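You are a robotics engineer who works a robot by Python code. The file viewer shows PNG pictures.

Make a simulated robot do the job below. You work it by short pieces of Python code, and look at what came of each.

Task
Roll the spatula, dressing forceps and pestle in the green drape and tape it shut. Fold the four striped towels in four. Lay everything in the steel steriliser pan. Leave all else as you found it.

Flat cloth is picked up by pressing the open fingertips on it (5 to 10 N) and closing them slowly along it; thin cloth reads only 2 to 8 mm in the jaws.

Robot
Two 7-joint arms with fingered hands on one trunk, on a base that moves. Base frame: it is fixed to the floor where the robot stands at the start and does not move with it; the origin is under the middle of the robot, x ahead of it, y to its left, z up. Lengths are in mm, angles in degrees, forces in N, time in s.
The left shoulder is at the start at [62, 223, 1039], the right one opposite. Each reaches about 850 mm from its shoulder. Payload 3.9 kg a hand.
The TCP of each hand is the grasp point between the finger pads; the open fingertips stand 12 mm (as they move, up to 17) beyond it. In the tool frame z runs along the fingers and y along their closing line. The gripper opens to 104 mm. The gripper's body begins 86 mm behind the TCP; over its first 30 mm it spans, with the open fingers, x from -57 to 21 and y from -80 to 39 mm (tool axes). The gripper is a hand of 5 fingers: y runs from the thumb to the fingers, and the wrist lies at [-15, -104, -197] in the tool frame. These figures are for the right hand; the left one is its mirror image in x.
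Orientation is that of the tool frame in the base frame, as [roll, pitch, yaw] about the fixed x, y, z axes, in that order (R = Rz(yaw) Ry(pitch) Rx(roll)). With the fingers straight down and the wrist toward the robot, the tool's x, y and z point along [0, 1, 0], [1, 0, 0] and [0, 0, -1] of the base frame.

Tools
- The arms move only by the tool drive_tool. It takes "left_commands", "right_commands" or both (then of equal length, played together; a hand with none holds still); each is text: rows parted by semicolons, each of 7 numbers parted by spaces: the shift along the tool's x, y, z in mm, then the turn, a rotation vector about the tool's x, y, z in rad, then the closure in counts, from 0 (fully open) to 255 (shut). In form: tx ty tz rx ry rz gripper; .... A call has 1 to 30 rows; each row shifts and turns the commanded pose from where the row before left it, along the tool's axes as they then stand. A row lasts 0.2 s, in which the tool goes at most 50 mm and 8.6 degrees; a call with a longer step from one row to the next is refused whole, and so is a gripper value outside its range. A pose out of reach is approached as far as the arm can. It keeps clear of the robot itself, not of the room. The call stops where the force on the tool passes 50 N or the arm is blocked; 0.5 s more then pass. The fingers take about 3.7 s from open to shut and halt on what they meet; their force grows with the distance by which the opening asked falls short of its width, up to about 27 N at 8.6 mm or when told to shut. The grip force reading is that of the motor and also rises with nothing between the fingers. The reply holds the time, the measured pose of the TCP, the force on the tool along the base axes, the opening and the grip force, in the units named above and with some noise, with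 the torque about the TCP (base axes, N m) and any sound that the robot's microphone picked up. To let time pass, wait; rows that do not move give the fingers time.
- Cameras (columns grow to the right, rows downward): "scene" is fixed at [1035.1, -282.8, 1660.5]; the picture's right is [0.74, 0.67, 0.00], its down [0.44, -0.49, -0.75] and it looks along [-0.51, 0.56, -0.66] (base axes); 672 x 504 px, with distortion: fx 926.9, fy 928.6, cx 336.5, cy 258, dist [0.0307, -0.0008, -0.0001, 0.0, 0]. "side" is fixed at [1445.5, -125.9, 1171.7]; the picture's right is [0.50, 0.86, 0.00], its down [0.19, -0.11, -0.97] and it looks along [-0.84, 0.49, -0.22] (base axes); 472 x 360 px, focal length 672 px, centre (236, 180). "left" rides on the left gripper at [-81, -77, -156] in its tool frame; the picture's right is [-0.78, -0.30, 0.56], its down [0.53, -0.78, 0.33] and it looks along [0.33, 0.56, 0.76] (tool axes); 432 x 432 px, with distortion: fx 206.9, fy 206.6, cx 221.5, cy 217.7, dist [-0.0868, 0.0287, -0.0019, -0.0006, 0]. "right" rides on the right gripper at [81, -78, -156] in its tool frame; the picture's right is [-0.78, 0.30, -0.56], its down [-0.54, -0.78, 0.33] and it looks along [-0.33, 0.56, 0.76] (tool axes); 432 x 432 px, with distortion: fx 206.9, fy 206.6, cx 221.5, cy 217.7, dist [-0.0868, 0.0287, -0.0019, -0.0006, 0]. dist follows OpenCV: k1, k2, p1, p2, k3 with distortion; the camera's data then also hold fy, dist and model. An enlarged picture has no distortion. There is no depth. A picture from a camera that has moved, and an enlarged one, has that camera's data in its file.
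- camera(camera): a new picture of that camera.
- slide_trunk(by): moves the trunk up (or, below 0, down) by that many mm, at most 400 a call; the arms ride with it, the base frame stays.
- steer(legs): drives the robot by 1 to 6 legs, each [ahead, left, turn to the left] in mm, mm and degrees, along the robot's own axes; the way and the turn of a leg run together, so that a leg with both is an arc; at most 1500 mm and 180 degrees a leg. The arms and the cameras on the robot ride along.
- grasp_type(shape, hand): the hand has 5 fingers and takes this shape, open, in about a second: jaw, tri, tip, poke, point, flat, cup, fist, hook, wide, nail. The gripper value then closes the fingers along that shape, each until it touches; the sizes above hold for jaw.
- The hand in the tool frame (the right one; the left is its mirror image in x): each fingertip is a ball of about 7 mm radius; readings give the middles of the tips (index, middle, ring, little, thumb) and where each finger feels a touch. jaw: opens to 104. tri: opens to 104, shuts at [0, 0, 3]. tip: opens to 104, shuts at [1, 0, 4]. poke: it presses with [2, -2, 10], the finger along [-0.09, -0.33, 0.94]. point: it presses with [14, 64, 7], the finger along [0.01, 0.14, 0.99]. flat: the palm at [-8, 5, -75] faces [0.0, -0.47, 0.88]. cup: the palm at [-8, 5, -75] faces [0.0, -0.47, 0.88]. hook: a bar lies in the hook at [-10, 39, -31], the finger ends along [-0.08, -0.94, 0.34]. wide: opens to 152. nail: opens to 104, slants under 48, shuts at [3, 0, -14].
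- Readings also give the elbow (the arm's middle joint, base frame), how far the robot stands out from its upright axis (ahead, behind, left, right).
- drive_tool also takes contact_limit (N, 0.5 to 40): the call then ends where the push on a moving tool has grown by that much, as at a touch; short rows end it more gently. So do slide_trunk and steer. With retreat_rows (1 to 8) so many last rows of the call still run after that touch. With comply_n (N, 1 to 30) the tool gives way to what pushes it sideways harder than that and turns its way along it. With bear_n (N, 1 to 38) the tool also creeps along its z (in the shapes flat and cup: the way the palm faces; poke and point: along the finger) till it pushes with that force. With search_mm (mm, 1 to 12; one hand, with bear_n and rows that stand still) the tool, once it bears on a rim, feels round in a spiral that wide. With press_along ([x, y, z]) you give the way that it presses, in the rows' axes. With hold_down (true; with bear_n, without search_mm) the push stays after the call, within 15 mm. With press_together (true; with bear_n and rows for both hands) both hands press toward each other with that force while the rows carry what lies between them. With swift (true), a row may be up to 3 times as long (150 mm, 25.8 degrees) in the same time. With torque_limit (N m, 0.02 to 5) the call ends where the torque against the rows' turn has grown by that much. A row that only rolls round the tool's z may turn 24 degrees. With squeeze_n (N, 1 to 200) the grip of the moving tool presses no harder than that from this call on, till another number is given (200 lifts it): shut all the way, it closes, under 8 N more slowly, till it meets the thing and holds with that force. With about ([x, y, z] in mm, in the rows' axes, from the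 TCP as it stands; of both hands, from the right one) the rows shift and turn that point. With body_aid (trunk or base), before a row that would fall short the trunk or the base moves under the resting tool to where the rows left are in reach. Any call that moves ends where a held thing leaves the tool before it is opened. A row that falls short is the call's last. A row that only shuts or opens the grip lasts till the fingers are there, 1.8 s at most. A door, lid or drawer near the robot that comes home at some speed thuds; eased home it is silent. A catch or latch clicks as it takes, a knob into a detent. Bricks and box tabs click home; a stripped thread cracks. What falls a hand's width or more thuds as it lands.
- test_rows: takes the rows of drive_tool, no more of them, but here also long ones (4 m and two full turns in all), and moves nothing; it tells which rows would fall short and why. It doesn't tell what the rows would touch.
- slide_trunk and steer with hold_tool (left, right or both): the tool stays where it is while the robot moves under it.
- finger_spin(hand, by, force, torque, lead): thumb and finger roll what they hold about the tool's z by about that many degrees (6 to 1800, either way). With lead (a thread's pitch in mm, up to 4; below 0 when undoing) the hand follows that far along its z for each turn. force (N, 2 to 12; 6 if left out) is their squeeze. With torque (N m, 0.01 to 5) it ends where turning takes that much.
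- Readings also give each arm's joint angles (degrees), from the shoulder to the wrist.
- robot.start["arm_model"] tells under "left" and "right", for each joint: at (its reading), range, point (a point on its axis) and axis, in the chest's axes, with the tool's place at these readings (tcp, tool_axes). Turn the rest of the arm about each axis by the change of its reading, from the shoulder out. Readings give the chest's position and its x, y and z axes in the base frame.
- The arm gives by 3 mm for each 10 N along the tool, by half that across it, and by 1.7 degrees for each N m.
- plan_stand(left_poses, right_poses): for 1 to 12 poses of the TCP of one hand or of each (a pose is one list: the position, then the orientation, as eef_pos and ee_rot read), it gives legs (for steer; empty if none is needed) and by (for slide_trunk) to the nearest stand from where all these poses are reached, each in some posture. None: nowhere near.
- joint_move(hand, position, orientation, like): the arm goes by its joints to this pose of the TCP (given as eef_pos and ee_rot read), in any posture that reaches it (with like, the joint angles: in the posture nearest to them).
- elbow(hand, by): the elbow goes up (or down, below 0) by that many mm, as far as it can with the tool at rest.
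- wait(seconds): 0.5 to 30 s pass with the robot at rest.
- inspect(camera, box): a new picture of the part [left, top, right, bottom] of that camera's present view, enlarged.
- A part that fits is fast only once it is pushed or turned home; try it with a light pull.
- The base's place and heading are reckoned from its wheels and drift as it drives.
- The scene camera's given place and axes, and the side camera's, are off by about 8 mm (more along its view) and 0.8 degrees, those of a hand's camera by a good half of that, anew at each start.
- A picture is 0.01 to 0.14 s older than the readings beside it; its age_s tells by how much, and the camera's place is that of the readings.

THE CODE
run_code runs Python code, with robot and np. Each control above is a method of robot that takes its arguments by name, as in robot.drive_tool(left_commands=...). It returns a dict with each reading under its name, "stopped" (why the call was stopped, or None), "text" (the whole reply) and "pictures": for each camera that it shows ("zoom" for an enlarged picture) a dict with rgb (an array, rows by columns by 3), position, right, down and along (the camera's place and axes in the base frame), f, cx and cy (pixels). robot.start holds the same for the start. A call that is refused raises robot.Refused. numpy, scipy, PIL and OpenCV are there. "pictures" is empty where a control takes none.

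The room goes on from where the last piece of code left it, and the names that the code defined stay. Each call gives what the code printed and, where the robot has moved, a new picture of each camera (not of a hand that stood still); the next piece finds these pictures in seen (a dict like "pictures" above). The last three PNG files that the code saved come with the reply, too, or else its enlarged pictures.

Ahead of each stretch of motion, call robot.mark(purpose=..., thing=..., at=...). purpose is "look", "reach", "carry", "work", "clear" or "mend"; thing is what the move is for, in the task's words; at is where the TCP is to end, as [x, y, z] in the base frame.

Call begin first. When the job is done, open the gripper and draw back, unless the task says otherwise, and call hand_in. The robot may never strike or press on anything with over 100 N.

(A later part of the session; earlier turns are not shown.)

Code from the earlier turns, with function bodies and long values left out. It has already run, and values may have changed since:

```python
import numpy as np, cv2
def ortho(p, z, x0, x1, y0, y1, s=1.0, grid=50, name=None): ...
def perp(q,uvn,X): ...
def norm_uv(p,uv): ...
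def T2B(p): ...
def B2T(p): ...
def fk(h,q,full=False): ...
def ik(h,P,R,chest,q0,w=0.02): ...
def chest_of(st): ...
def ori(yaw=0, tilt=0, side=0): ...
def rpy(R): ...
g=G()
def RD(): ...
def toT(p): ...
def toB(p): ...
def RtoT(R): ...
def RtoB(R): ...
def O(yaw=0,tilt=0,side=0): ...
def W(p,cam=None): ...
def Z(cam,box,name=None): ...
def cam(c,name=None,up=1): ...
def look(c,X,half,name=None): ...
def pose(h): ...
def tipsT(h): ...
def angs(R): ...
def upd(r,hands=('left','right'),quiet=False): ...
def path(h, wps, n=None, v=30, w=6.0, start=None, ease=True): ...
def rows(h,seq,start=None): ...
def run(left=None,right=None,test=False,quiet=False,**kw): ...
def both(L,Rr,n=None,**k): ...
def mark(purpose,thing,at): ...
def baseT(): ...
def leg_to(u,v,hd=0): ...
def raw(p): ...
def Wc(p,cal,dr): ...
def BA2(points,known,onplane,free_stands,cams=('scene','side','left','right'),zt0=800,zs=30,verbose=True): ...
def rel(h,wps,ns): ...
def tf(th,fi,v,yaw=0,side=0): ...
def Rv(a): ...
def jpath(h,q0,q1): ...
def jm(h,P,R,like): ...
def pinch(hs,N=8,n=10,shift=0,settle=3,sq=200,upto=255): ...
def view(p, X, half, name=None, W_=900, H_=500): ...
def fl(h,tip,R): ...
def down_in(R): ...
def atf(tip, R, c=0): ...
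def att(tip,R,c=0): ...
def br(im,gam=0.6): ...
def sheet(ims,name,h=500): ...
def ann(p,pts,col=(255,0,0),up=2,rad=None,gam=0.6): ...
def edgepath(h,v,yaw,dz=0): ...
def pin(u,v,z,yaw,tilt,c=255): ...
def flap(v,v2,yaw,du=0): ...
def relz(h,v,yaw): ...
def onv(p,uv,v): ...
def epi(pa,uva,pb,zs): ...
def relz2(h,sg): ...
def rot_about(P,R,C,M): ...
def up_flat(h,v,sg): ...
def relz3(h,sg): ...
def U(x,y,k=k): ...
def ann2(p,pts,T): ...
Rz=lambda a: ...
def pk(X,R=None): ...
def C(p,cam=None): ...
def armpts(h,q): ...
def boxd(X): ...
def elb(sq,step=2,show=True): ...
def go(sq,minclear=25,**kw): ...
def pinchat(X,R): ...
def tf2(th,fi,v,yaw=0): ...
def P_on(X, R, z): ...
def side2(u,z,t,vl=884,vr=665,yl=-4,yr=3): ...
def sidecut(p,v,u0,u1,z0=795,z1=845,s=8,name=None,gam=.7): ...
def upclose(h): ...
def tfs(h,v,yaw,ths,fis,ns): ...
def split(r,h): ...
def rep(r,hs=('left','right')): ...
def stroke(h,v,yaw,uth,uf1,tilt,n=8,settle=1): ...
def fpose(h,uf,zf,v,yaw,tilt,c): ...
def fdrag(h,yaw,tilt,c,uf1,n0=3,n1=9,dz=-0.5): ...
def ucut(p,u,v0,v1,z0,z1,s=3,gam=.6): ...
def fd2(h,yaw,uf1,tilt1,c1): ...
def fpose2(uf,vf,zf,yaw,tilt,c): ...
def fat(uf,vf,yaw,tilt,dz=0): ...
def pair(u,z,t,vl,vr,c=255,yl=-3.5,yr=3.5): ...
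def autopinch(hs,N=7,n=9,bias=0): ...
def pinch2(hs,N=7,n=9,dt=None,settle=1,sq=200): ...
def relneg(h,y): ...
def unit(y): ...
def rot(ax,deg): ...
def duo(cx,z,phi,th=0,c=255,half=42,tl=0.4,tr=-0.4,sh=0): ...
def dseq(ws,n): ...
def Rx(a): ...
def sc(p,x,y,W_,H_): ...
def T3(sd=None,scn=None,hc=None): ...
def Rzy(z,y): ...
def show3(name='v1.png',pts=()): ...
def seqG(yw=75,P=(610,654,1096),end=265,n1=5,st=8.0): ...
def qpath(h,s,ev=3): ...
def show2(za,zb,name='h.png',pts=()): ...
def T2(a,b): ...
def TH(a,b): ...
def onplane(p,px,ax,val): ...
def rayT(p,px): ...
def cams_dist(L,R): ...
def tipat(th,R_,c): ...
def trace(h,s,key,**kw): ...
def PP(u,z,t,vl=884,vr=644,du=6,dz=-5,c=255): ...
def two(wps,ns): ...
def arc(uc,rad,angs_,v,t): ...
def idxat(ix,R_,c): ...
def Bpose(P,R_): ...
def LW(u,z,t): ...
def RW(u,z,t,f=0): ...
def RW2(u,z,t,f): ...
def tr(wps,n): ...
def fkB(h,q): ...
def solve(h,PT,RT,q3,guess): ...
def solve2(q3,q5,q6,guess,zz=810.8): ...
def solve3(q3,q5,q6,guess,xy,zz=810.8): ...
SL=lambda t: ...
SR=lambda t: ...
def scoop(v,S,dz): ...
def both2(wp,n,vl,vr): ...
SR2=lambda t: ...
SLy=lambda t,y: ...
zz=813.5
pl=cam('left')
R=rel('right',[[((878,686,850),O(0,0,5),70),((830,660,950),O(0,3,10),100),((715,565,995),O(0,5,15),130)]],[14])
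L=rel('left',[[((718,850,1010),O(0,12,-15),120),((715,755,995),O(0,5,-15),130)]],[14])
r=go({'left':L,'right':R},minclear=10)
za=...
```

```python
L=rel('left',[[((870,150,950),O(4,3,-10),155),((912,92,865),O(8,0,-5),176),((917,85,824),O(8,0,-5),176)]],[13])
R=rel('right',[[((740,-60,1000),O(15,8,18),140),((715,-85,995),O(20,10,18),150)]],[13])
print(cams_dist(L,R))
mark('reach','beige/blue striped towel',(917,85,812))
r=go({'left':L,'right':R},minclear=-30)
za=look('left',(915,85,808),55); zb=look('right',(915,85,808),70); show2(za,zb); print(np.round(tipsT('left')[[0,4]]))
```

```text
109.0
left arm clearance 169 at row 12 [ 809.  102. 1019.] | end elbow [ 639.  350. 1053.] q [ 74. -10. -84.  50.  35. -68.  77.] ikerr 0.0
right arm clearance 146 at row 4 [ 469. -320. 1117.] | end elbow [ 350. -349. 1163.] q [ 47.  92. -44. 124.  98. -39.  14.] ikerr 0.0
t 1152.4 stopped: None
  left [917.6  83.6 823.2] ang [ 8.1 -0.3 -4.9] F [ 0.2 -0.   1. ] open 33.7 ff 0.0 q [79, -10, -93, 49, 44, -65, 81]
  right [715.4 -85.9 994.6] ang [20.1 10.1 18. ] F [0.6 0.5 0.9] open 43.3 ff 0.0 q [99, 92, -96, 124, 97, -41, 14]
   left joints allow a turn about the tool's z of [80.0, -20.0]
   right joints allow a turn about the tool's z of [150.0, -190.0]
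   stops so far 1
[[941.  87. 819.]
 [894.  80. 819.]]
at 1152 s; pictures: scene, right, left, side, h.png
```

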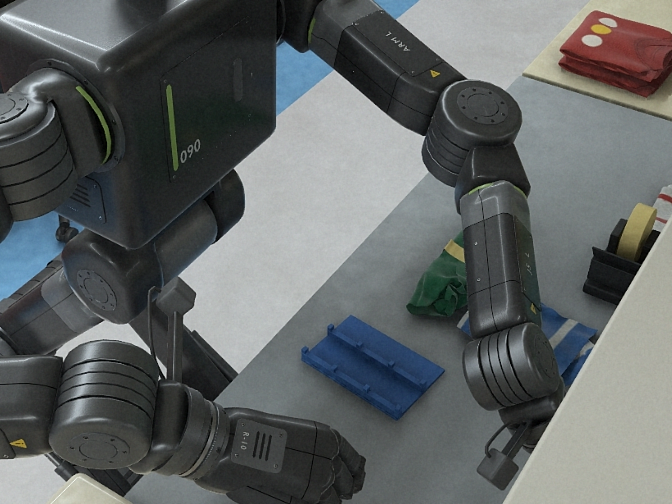

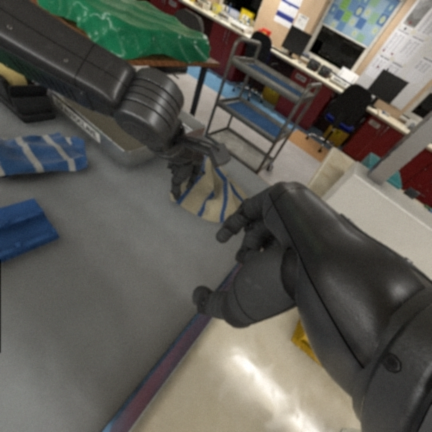

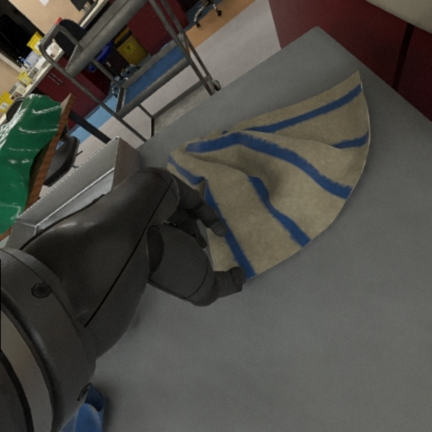

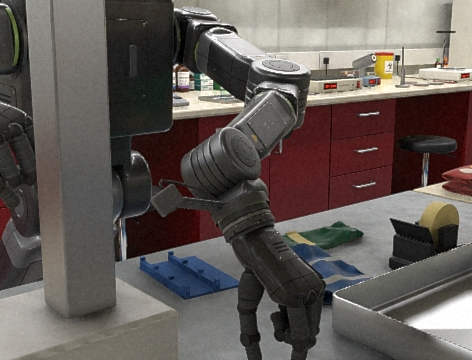

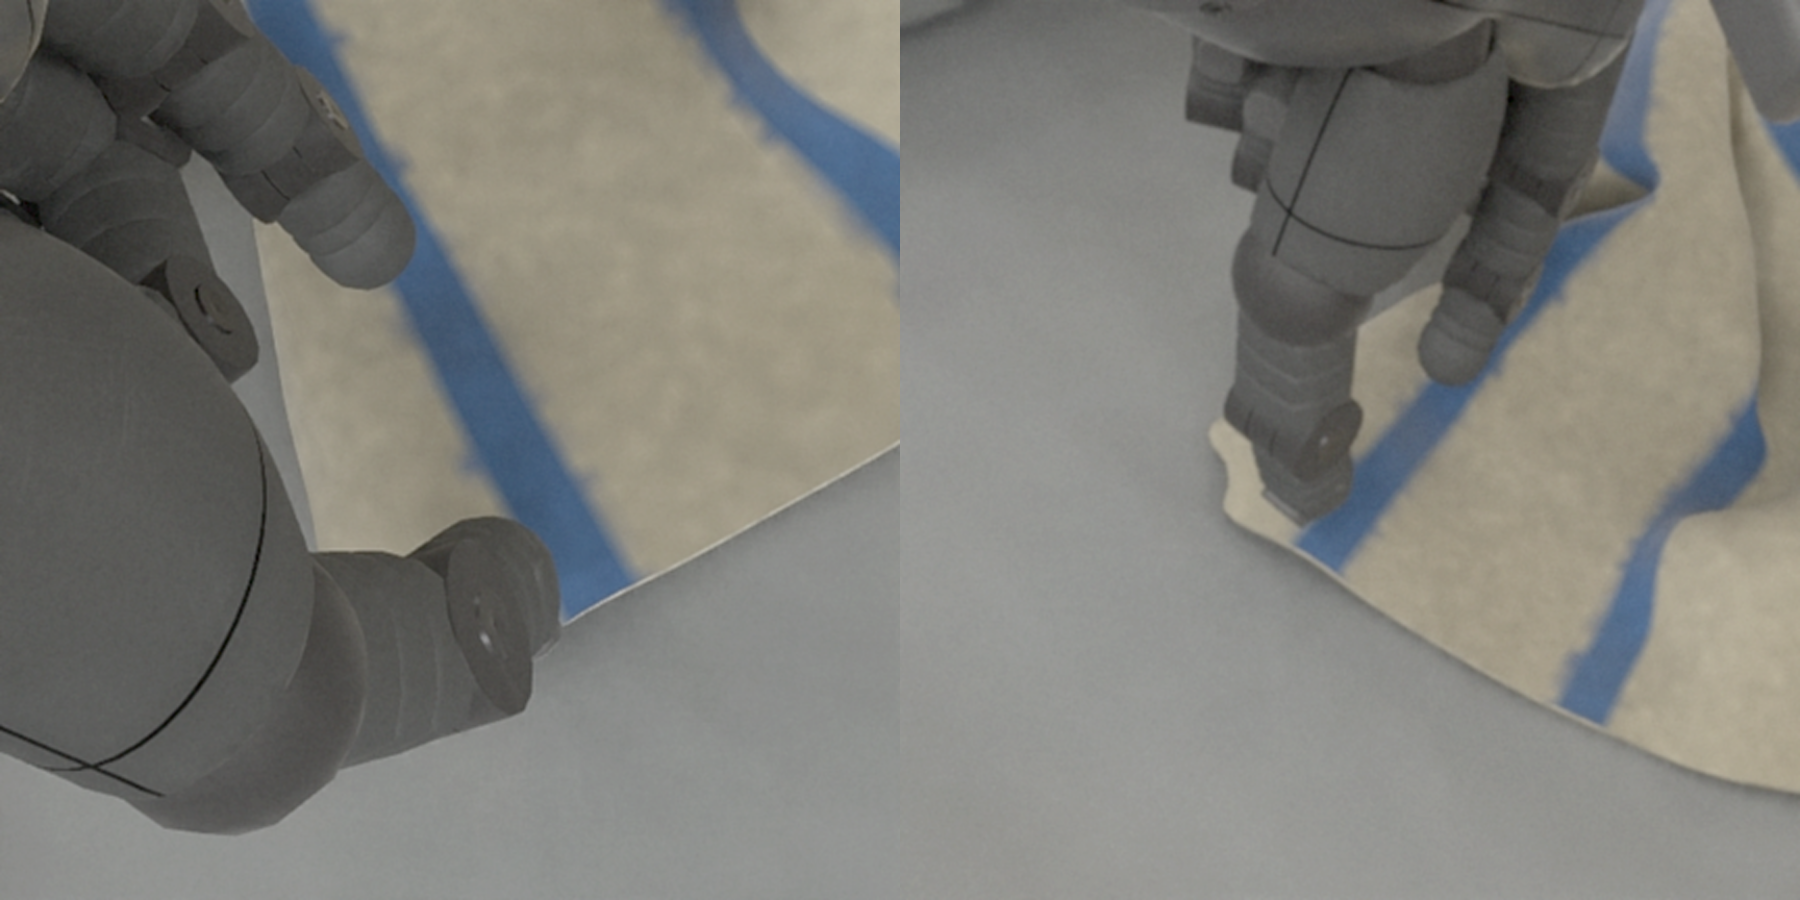

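```python
T2((600,600),(1322,560)); T2((567,622),(1297,543))
print(np.round(onplane(za,sc(za,600,600,900,900),2,803)),np.round(onplane(za,sc(za,315,548,900,900),2,805)),np.round(onplane(za,sc(za,255,225,900,900),2,808)))
za2=za; za=look('left',(1020,-70,820),70); zb=look('right',(1020,-70,820),70); show2(za,zb)
```

```text
[890.6  71.3 806.7] [0.3 0.3]
[889.   75.8 807.9] [0. 0.]
[891.  73. 803.] [909. 108. 805.] [956. 107. 808.]
at 1152 s; pictures: h.png
```

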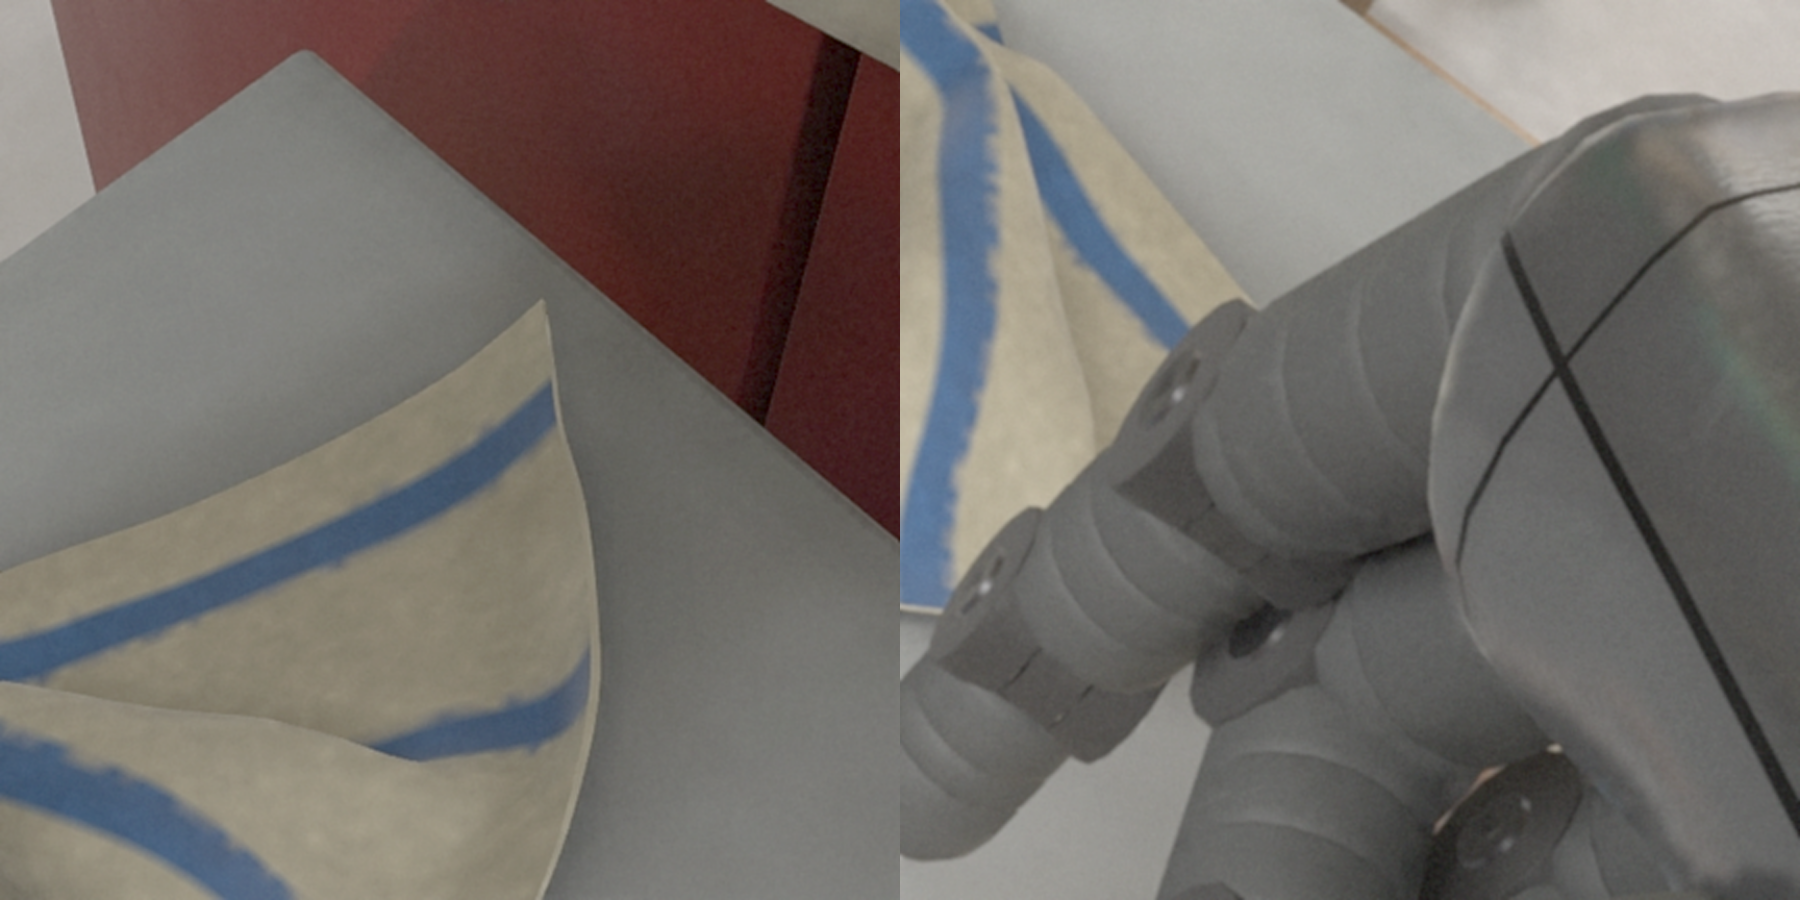

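```python
mark('work','beige/blue striped towel',(918,86,811))
run(left=rel('left',[((918,86,814),O(8,0,-5),176)],[2]),quiet=True)
r=autopinch(('left',),N=7)
P_,Rm=pose('left')
r=run(left=rel('left',[((P_[0],P_[1],P_[2]+8),Rm,255),[((P_[0]-25,P_[1]+2,850),O(6,8,-8),255)]],[2,5]),squeeze_n=12)
za=look('left',(895,85,835),60); zb=look('right',(895,85,835),80); show2(za,zb)
```

```text
left [[941.4, 88.6, 809.8], [911.6, 97.3, 859.9], [906.6, 114.4, 867.2], [894.2, 81.7, 809.5]] Nt,Nf [ 9.2 -3.8] [-0.02, 0.26, -0.04] [-0.3, 0.9, 7.4] c 176
dt {'left': -1.0}
t 1159.3 stopped: None
  left [917.5  84.9 811.7] ang [ 7.9 -0.6 -5.2] F [-0.2  0.   8.2] open 6.9 ff 27.2 q [77, -10, -93, 47, 43, -64, 80]
   left_mean force [0.27, -0.03, 6.64]
   right_mean force [0.51, 0.56, 0.81]
   left joints allow a turn about the tool's z of [80.0, -20.0]
   stops so far 1
[[[-2.0, 6.9, 1.9], [9.5, -2.8, -59.3], [25.4, -5.4, -66.6], [36.8, -5.0, -70.9], [0.0, -7.1, 0.8]]]
t 1161.1 stopped: None
  left [892.7  87.  846.5] ang [ 6.   7.6 -7.8] F [ 0.7 -0.3  0.2] open 3.1 ff 12.3 q [77, -2, -92, 70, 31, -71, 91]
   left joints allow a turn about the tool's z of [60.0, -50.0]
   stops so far 1
at 1161 s; pictures: scene, left, side, h.png
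```

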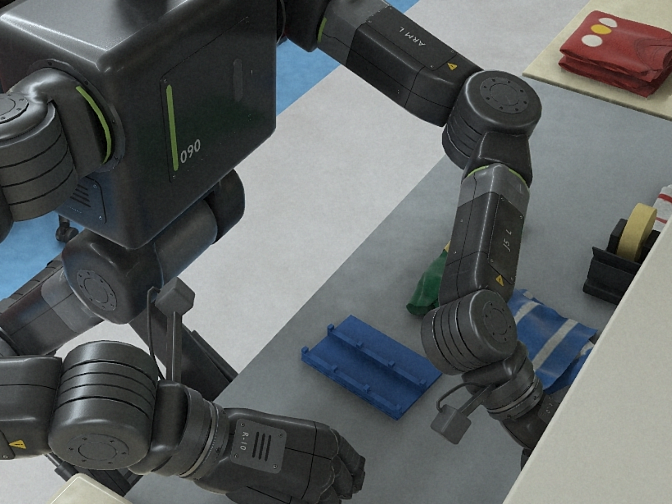

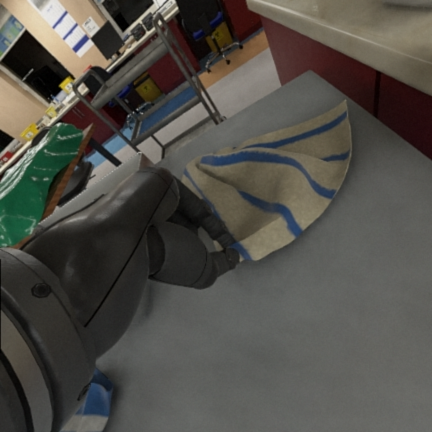

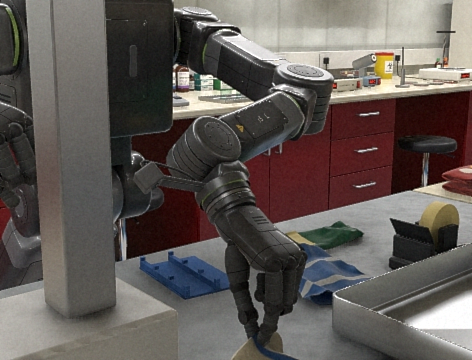

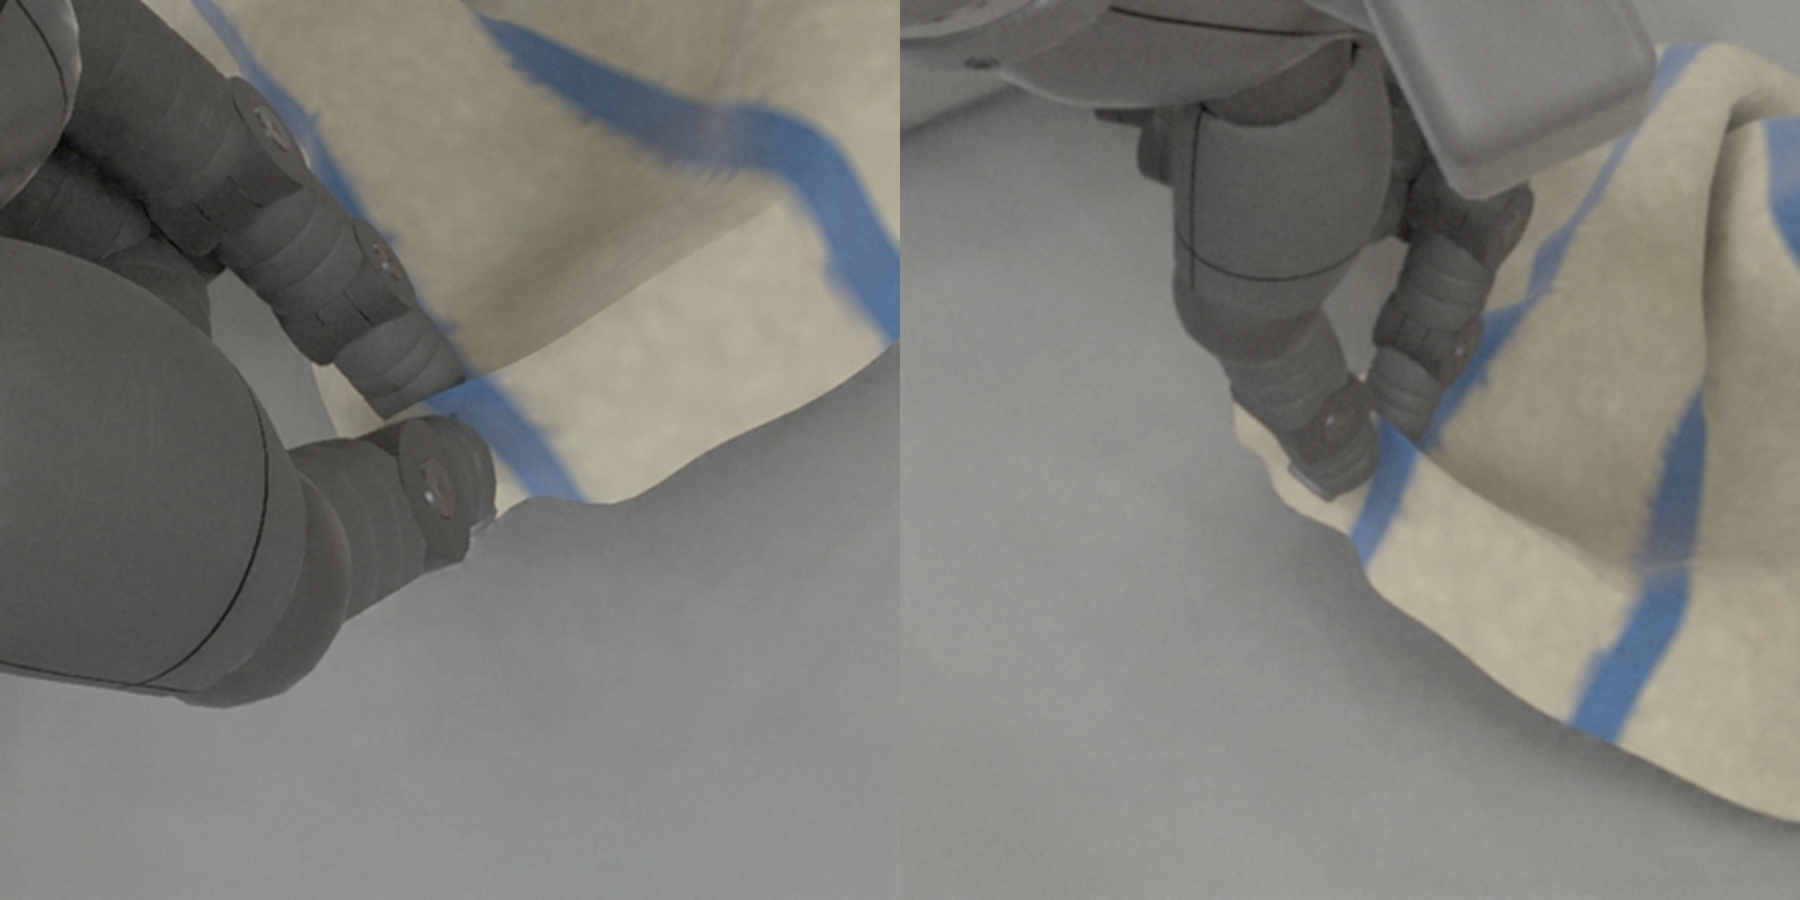

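```python
L=rel('left',[[((805,98,853),O(4,10,-10),255),((752,148,862),O(0,12,-12),255),((738,255,872),O(0,12,-15),255)]],[18])
R=rel('right',[[((680,-70,990),O(15,12,15),150),((660,-45,975),O(10,12,12),160)]],[18])
print(cams_dist(L,R))
mark('carry','beige/blue striped towel',(738,255,872))
r=go({'left':L,'right':R},minclear=-30)
z1=look('scene',(750,120,820),200,'b.png'); za=look('left',(790,100,815),170); zb=look('right',(790,100,815),170); show2(za,zb)
```

```text
186.0
left arm clearance 92 at row 12 [571. 536. 958.] | end elbow [529. 609. 968.] q [ 47.  38. -68. 129.  12. -80.  81.] ikerr 0.0
right arm clearance 186 at row 17 [ 543. -133. 1141.] | end elbow [ 340. -348. 1208.] q [ 20. 101. -25. 144.  56. -36.  63.] ikerr 10.8
right hand would fall short: row 16 (row 16: joint 4 at its end (1 is at the shoulder); short by 7.0 mm and 1.0 degrees; the last pose is in reach with the trunk moved by 50.0 mm; with body_aid the robot looks for a place from which the rows are in reach)
left fingertips at the last pose, as now bent (base frame): [[691.0, 361.0, 869.0], [666.0, 386.0, 923.0], [660.0, 402.0, 925.0], [657.0, 415.0, 927.0], [677.0, 362.0, 867.0]]
right fingertips at the last pose, as now bent (base frame): [[681.0, 66.0, 977.0], [647.0, 34.0, 1017.0], [649.0, 17.0, 1021.0], [651.0, 4.0, 1025.0], [626.0, 47.0, 96
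NOT RUN
at 1161 s; pictures: scene, side, b.png, h.png
```

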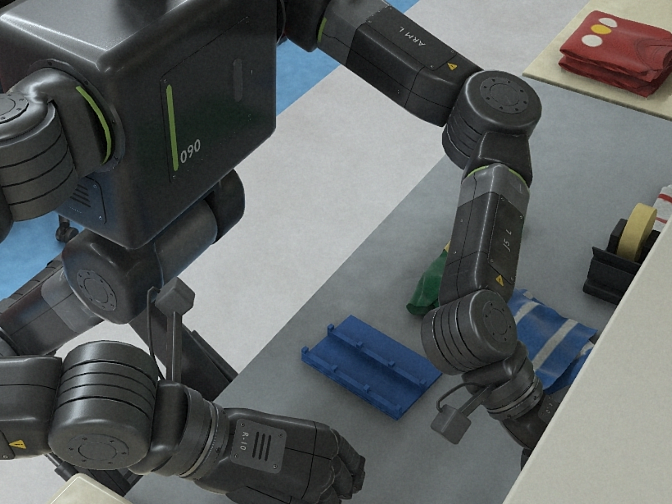

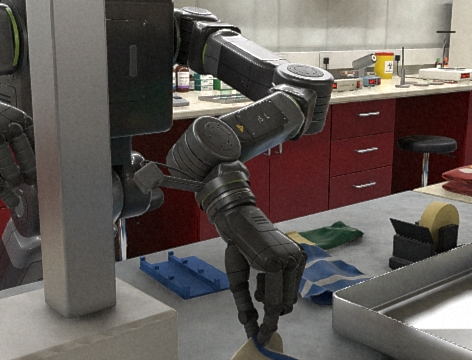

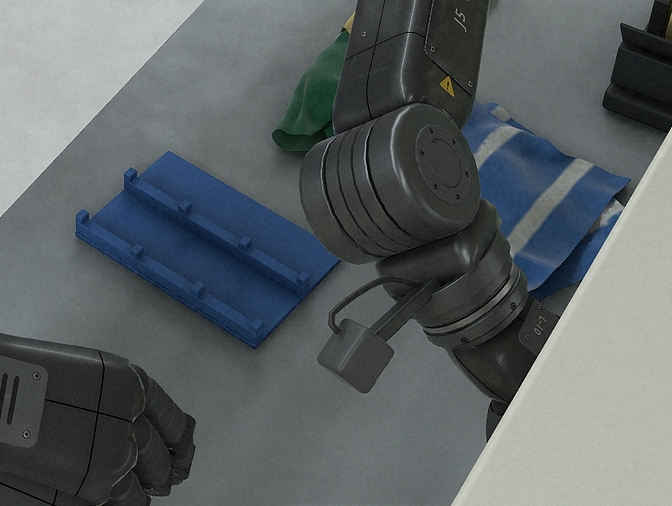

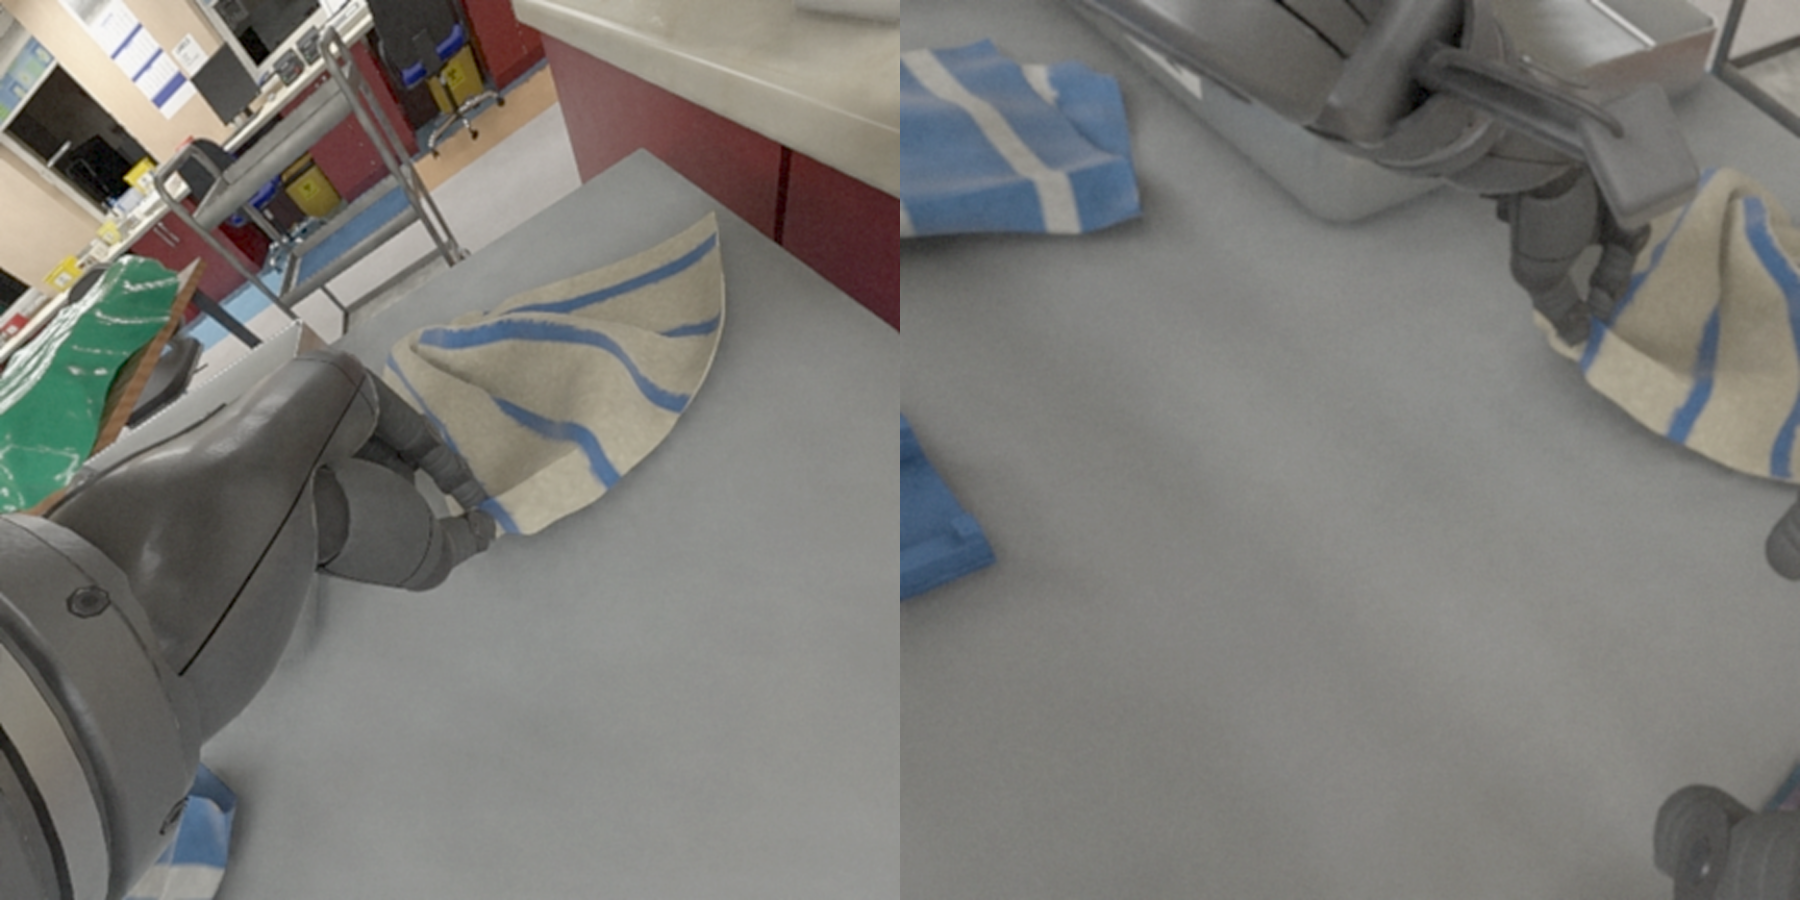

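```python
print(cams_dist(L,[(*pose('right'),150)]*len(L)))
r=go({'left':L},minclear=20)
z1=look('scene',(750,120,820),200,'b.png'); za=look('left',(790,100,815),170); zb=look('right',(790,100,815),170); show2(za,zb)
```

```text
191.0
left arm clearance 92 at row 12 [571. 536. 958.] | end elbow [529. 609. 968.] q [ 47.  38. -68. 129.  12. -80.  81.] ikerr 0.0
t 1166.0 stopped: None
  left [738.5 255.9 870.2] ang [ -0.3  12.  -14.9] F [ 0.5 -0.3  0.6] open 3.1 ff 12.2 q [75, 40, -98, 129, 16, -75, 105]
   left joints allow a turn about the tool's z of [360.0, -80.0]
   stops so far 1
at 1166 s; pictures: scene, left, side, b.png, h.png
```

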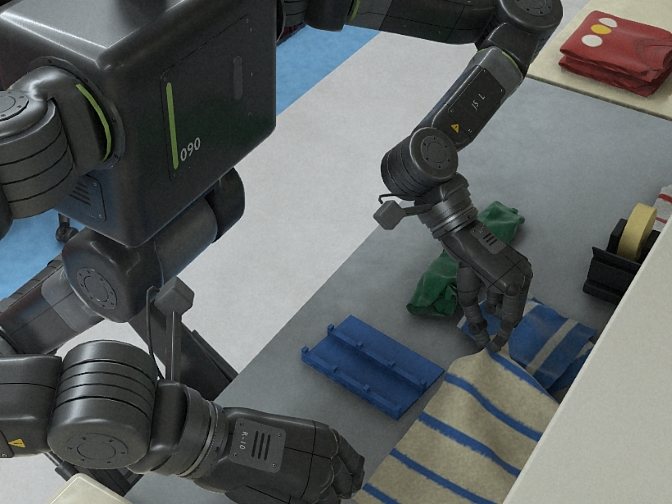

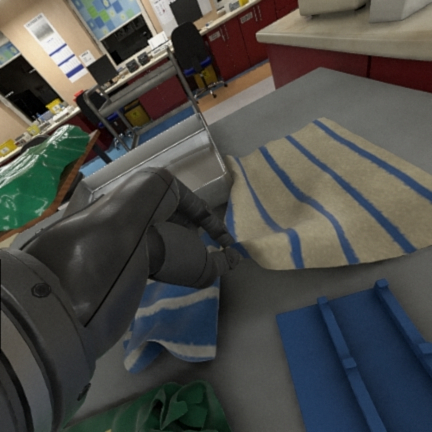

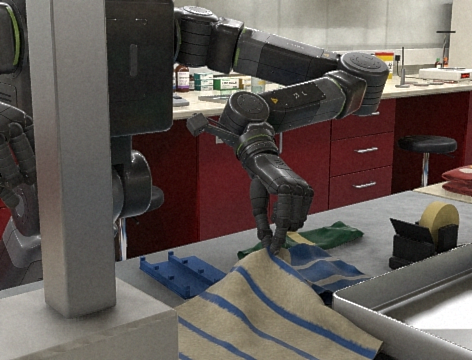

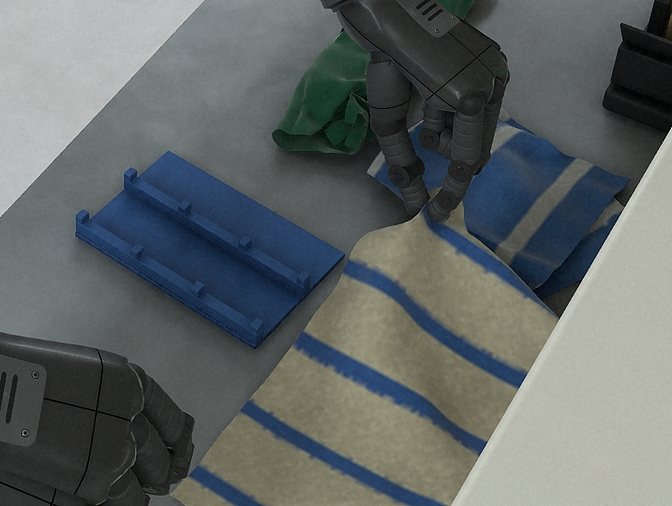

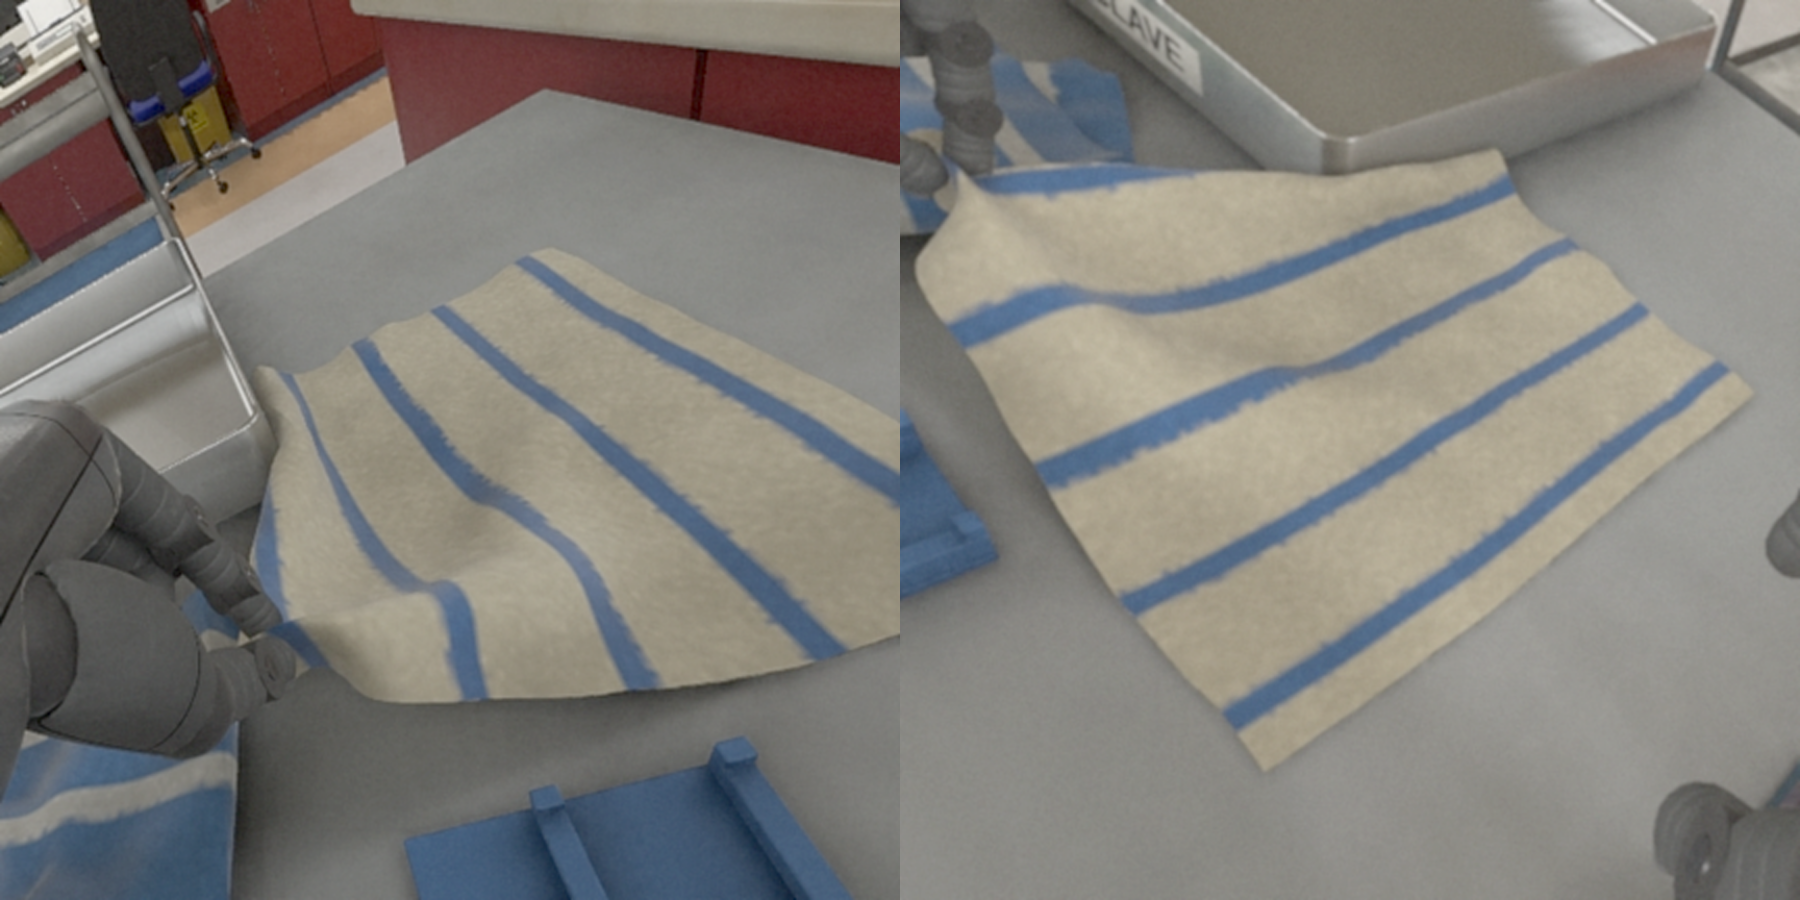

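```python
ortho(zb,802.5,660,1020,-60,300,s=2.4,grid=50,name='a.png')
for nm,xy in (('B',(367,770)),('s5',(330,722)),('s4',(228,605)),('side',(600,610)),('D',(853,393))): print(nm,np.round(onplane(zb,sc(zb,xy[0],xy[1],900,900),2,802.5),1))
T2((828,653),(1128,605)); T2((640,688),(1042,475))
```

```text
B [685.4  24.9 802.5]
s5 [688.   46.1 802.5]
s4 [692.4 103.1 802.5]
side [780.1  16.6 802.5]
D [962.1  20.4 802.5]
[692.4 102.3 804. ] [0.3 0.3]
[700.1 156.1 816.3] [0.1 0.1]
at 1166 s; pictures: a.png
```

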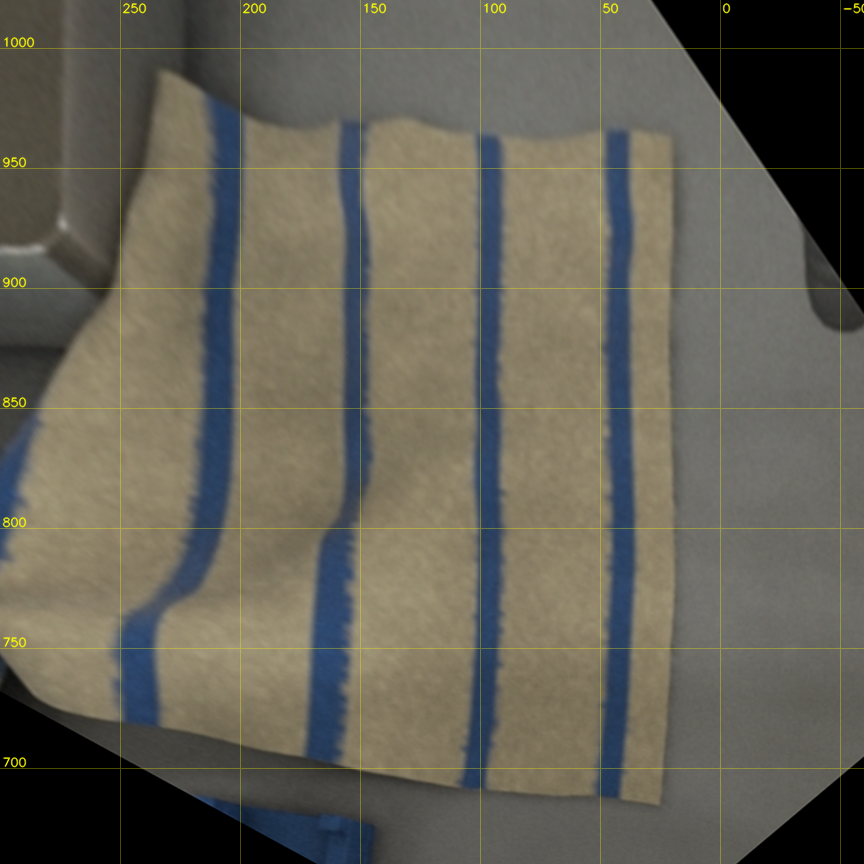

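```python
R=rel('right',[[((716,-20,935),O(8,5,12),165),((717,38,860),O(-3,0,6),176),((717,44,823),O(-4,0,5),176)]],[11])
print(cams_dist([(*pose('left'),255)]*len(R),R))
mark('reach','beige/blue striped towel',(717,44,811))
r=go({'right':R},minclear=-30)
zb=look('right',(715,44,805),60,'b.png'); print(np.round(tipsT('right')[[0,4]])); print(toT(np.array(g.st['right_elbow'])))
ortho(cam('right'),802.5,660,800,-20,120,s=4,grid=20,name='a.png')
```

```text
108.0
right arm clearance 53 at row 10 [ 511. -267. 1024.] | end elbow [ 511. -267. 1024.] q [ 55.  52. -77. 129.  26. -80.  83.] ikerr 0.0
t 1168.6 stopped: None
  right [717.9  44.9 822.5] ang [-4.2 -0.   4.9] F [ 0.3 -0.   0.4] open 33.3 ff 0.0 q [79, 52, -104, 129, 28, -73, 98]
   right joints allow a turn about the tool's z of [90.0, -60.0]
   stops so far 1
[[741.  43. 818.]
 [694.  47. 820.]]
[ 546.7 -264.7 1096. ]
at 1169 s; pictures: scene, right, side, b.png, a.png
```

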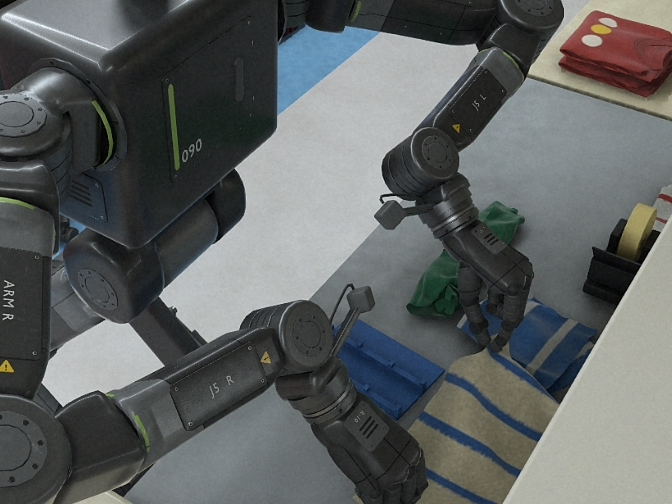

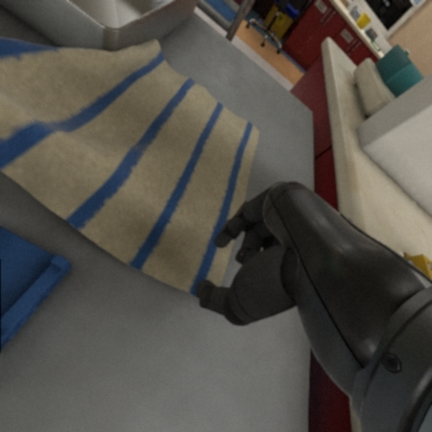

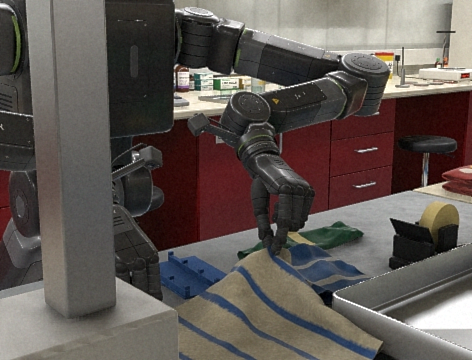

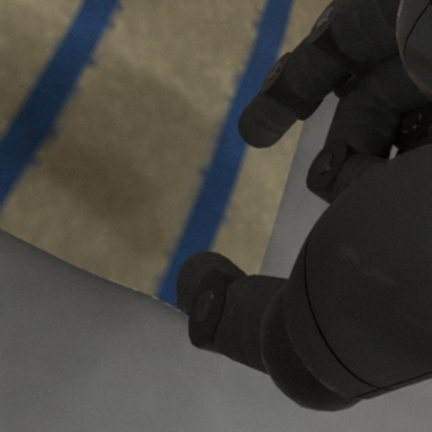

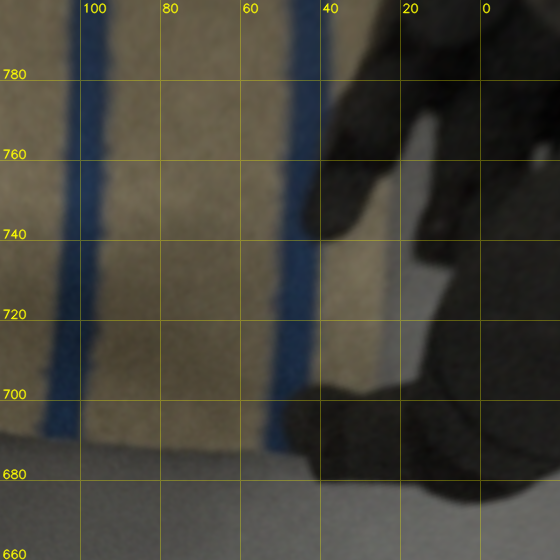

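```python
mark('work','beige/blue striped towel',(718,46,811))
run(right=rel('right',[((717.5,46,813.5),O(-4,0,5),176)],[2]),quiet=True)
r=autopinch(('right',),N=7)
P_,Rm=pose('right')
R=rel('right',[((P_[0],P_[1],P_[2]+8),Rm,255),[((720,36,865),O(-2,6,8),255)]],[2,6]); L=rel('left',[((738,256,871),O(0,12,-15),255),[((728,259,872),O(0,8,-10),255)]],[2,6])
r=run(left=L,right=R,squeeze_n=12)
za=look('left',(725,150,850),130); zb=look('right',(725,150,850),130); show2(za,zb)
```

```text
right [[740.0, 45.7, 809.5], [711.9, 34.1, 858.8], [708.7, 16.7, 864.4], [693.1, 48.2, 810.2]] Nt,Nf [ 6.8 -0.7] [-0.03, 0.17, 0.0] [0.0, -1.2, 7.5] c 176
dt {'right': -0.876775199168687}
t 1174.7 stopped: None
  right [717.8  46.6 811.5] ang [-4.  -0.7  5.1] F [ 0.2 -0.1  7.5] open 5.2 ff 26.9 q [78, 51, -105, 127, 28, -71, 98]
   left_mean force [0.57, -0.15, 0.66]
   right_mean force [0.27, -0.14, 6.47]
   right joints allow a turn about the tool's z of [90.0, -60.0]
   stops so far 1
[[[1.5, 5.7, 2.2], [-8.2, -2.8, -58.6], [-25.0, -3.7, -66.1], [-37.5, -6.3, -70.0], [1.2, -6.7, 0.6]]]
t 1177.4 stopped: None
  left [727.9 258.2 871.8] ang [ 0.4  8.3 -9.8] F [ 0.7 -0.2  0.5] open 3.1 ff 11.9 q [77, 37, -97, 129, 23, -82, 102]
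  right [719.6  35.9 861.1] ang [-2.2  5.8  7.9] F [0.4 0.4 0.1] open 2.2 ff 11.7 q [80, 58, -102, 135, 24, -70, 96]
   left joints allow a turn about the tool's z of [80.0, -80.0]
   right joints allow a turn about the tool's z of [90.0, -50.0]
   stops so far 1
at 1177 s; pictures: scene, right, left, side, h.png
```

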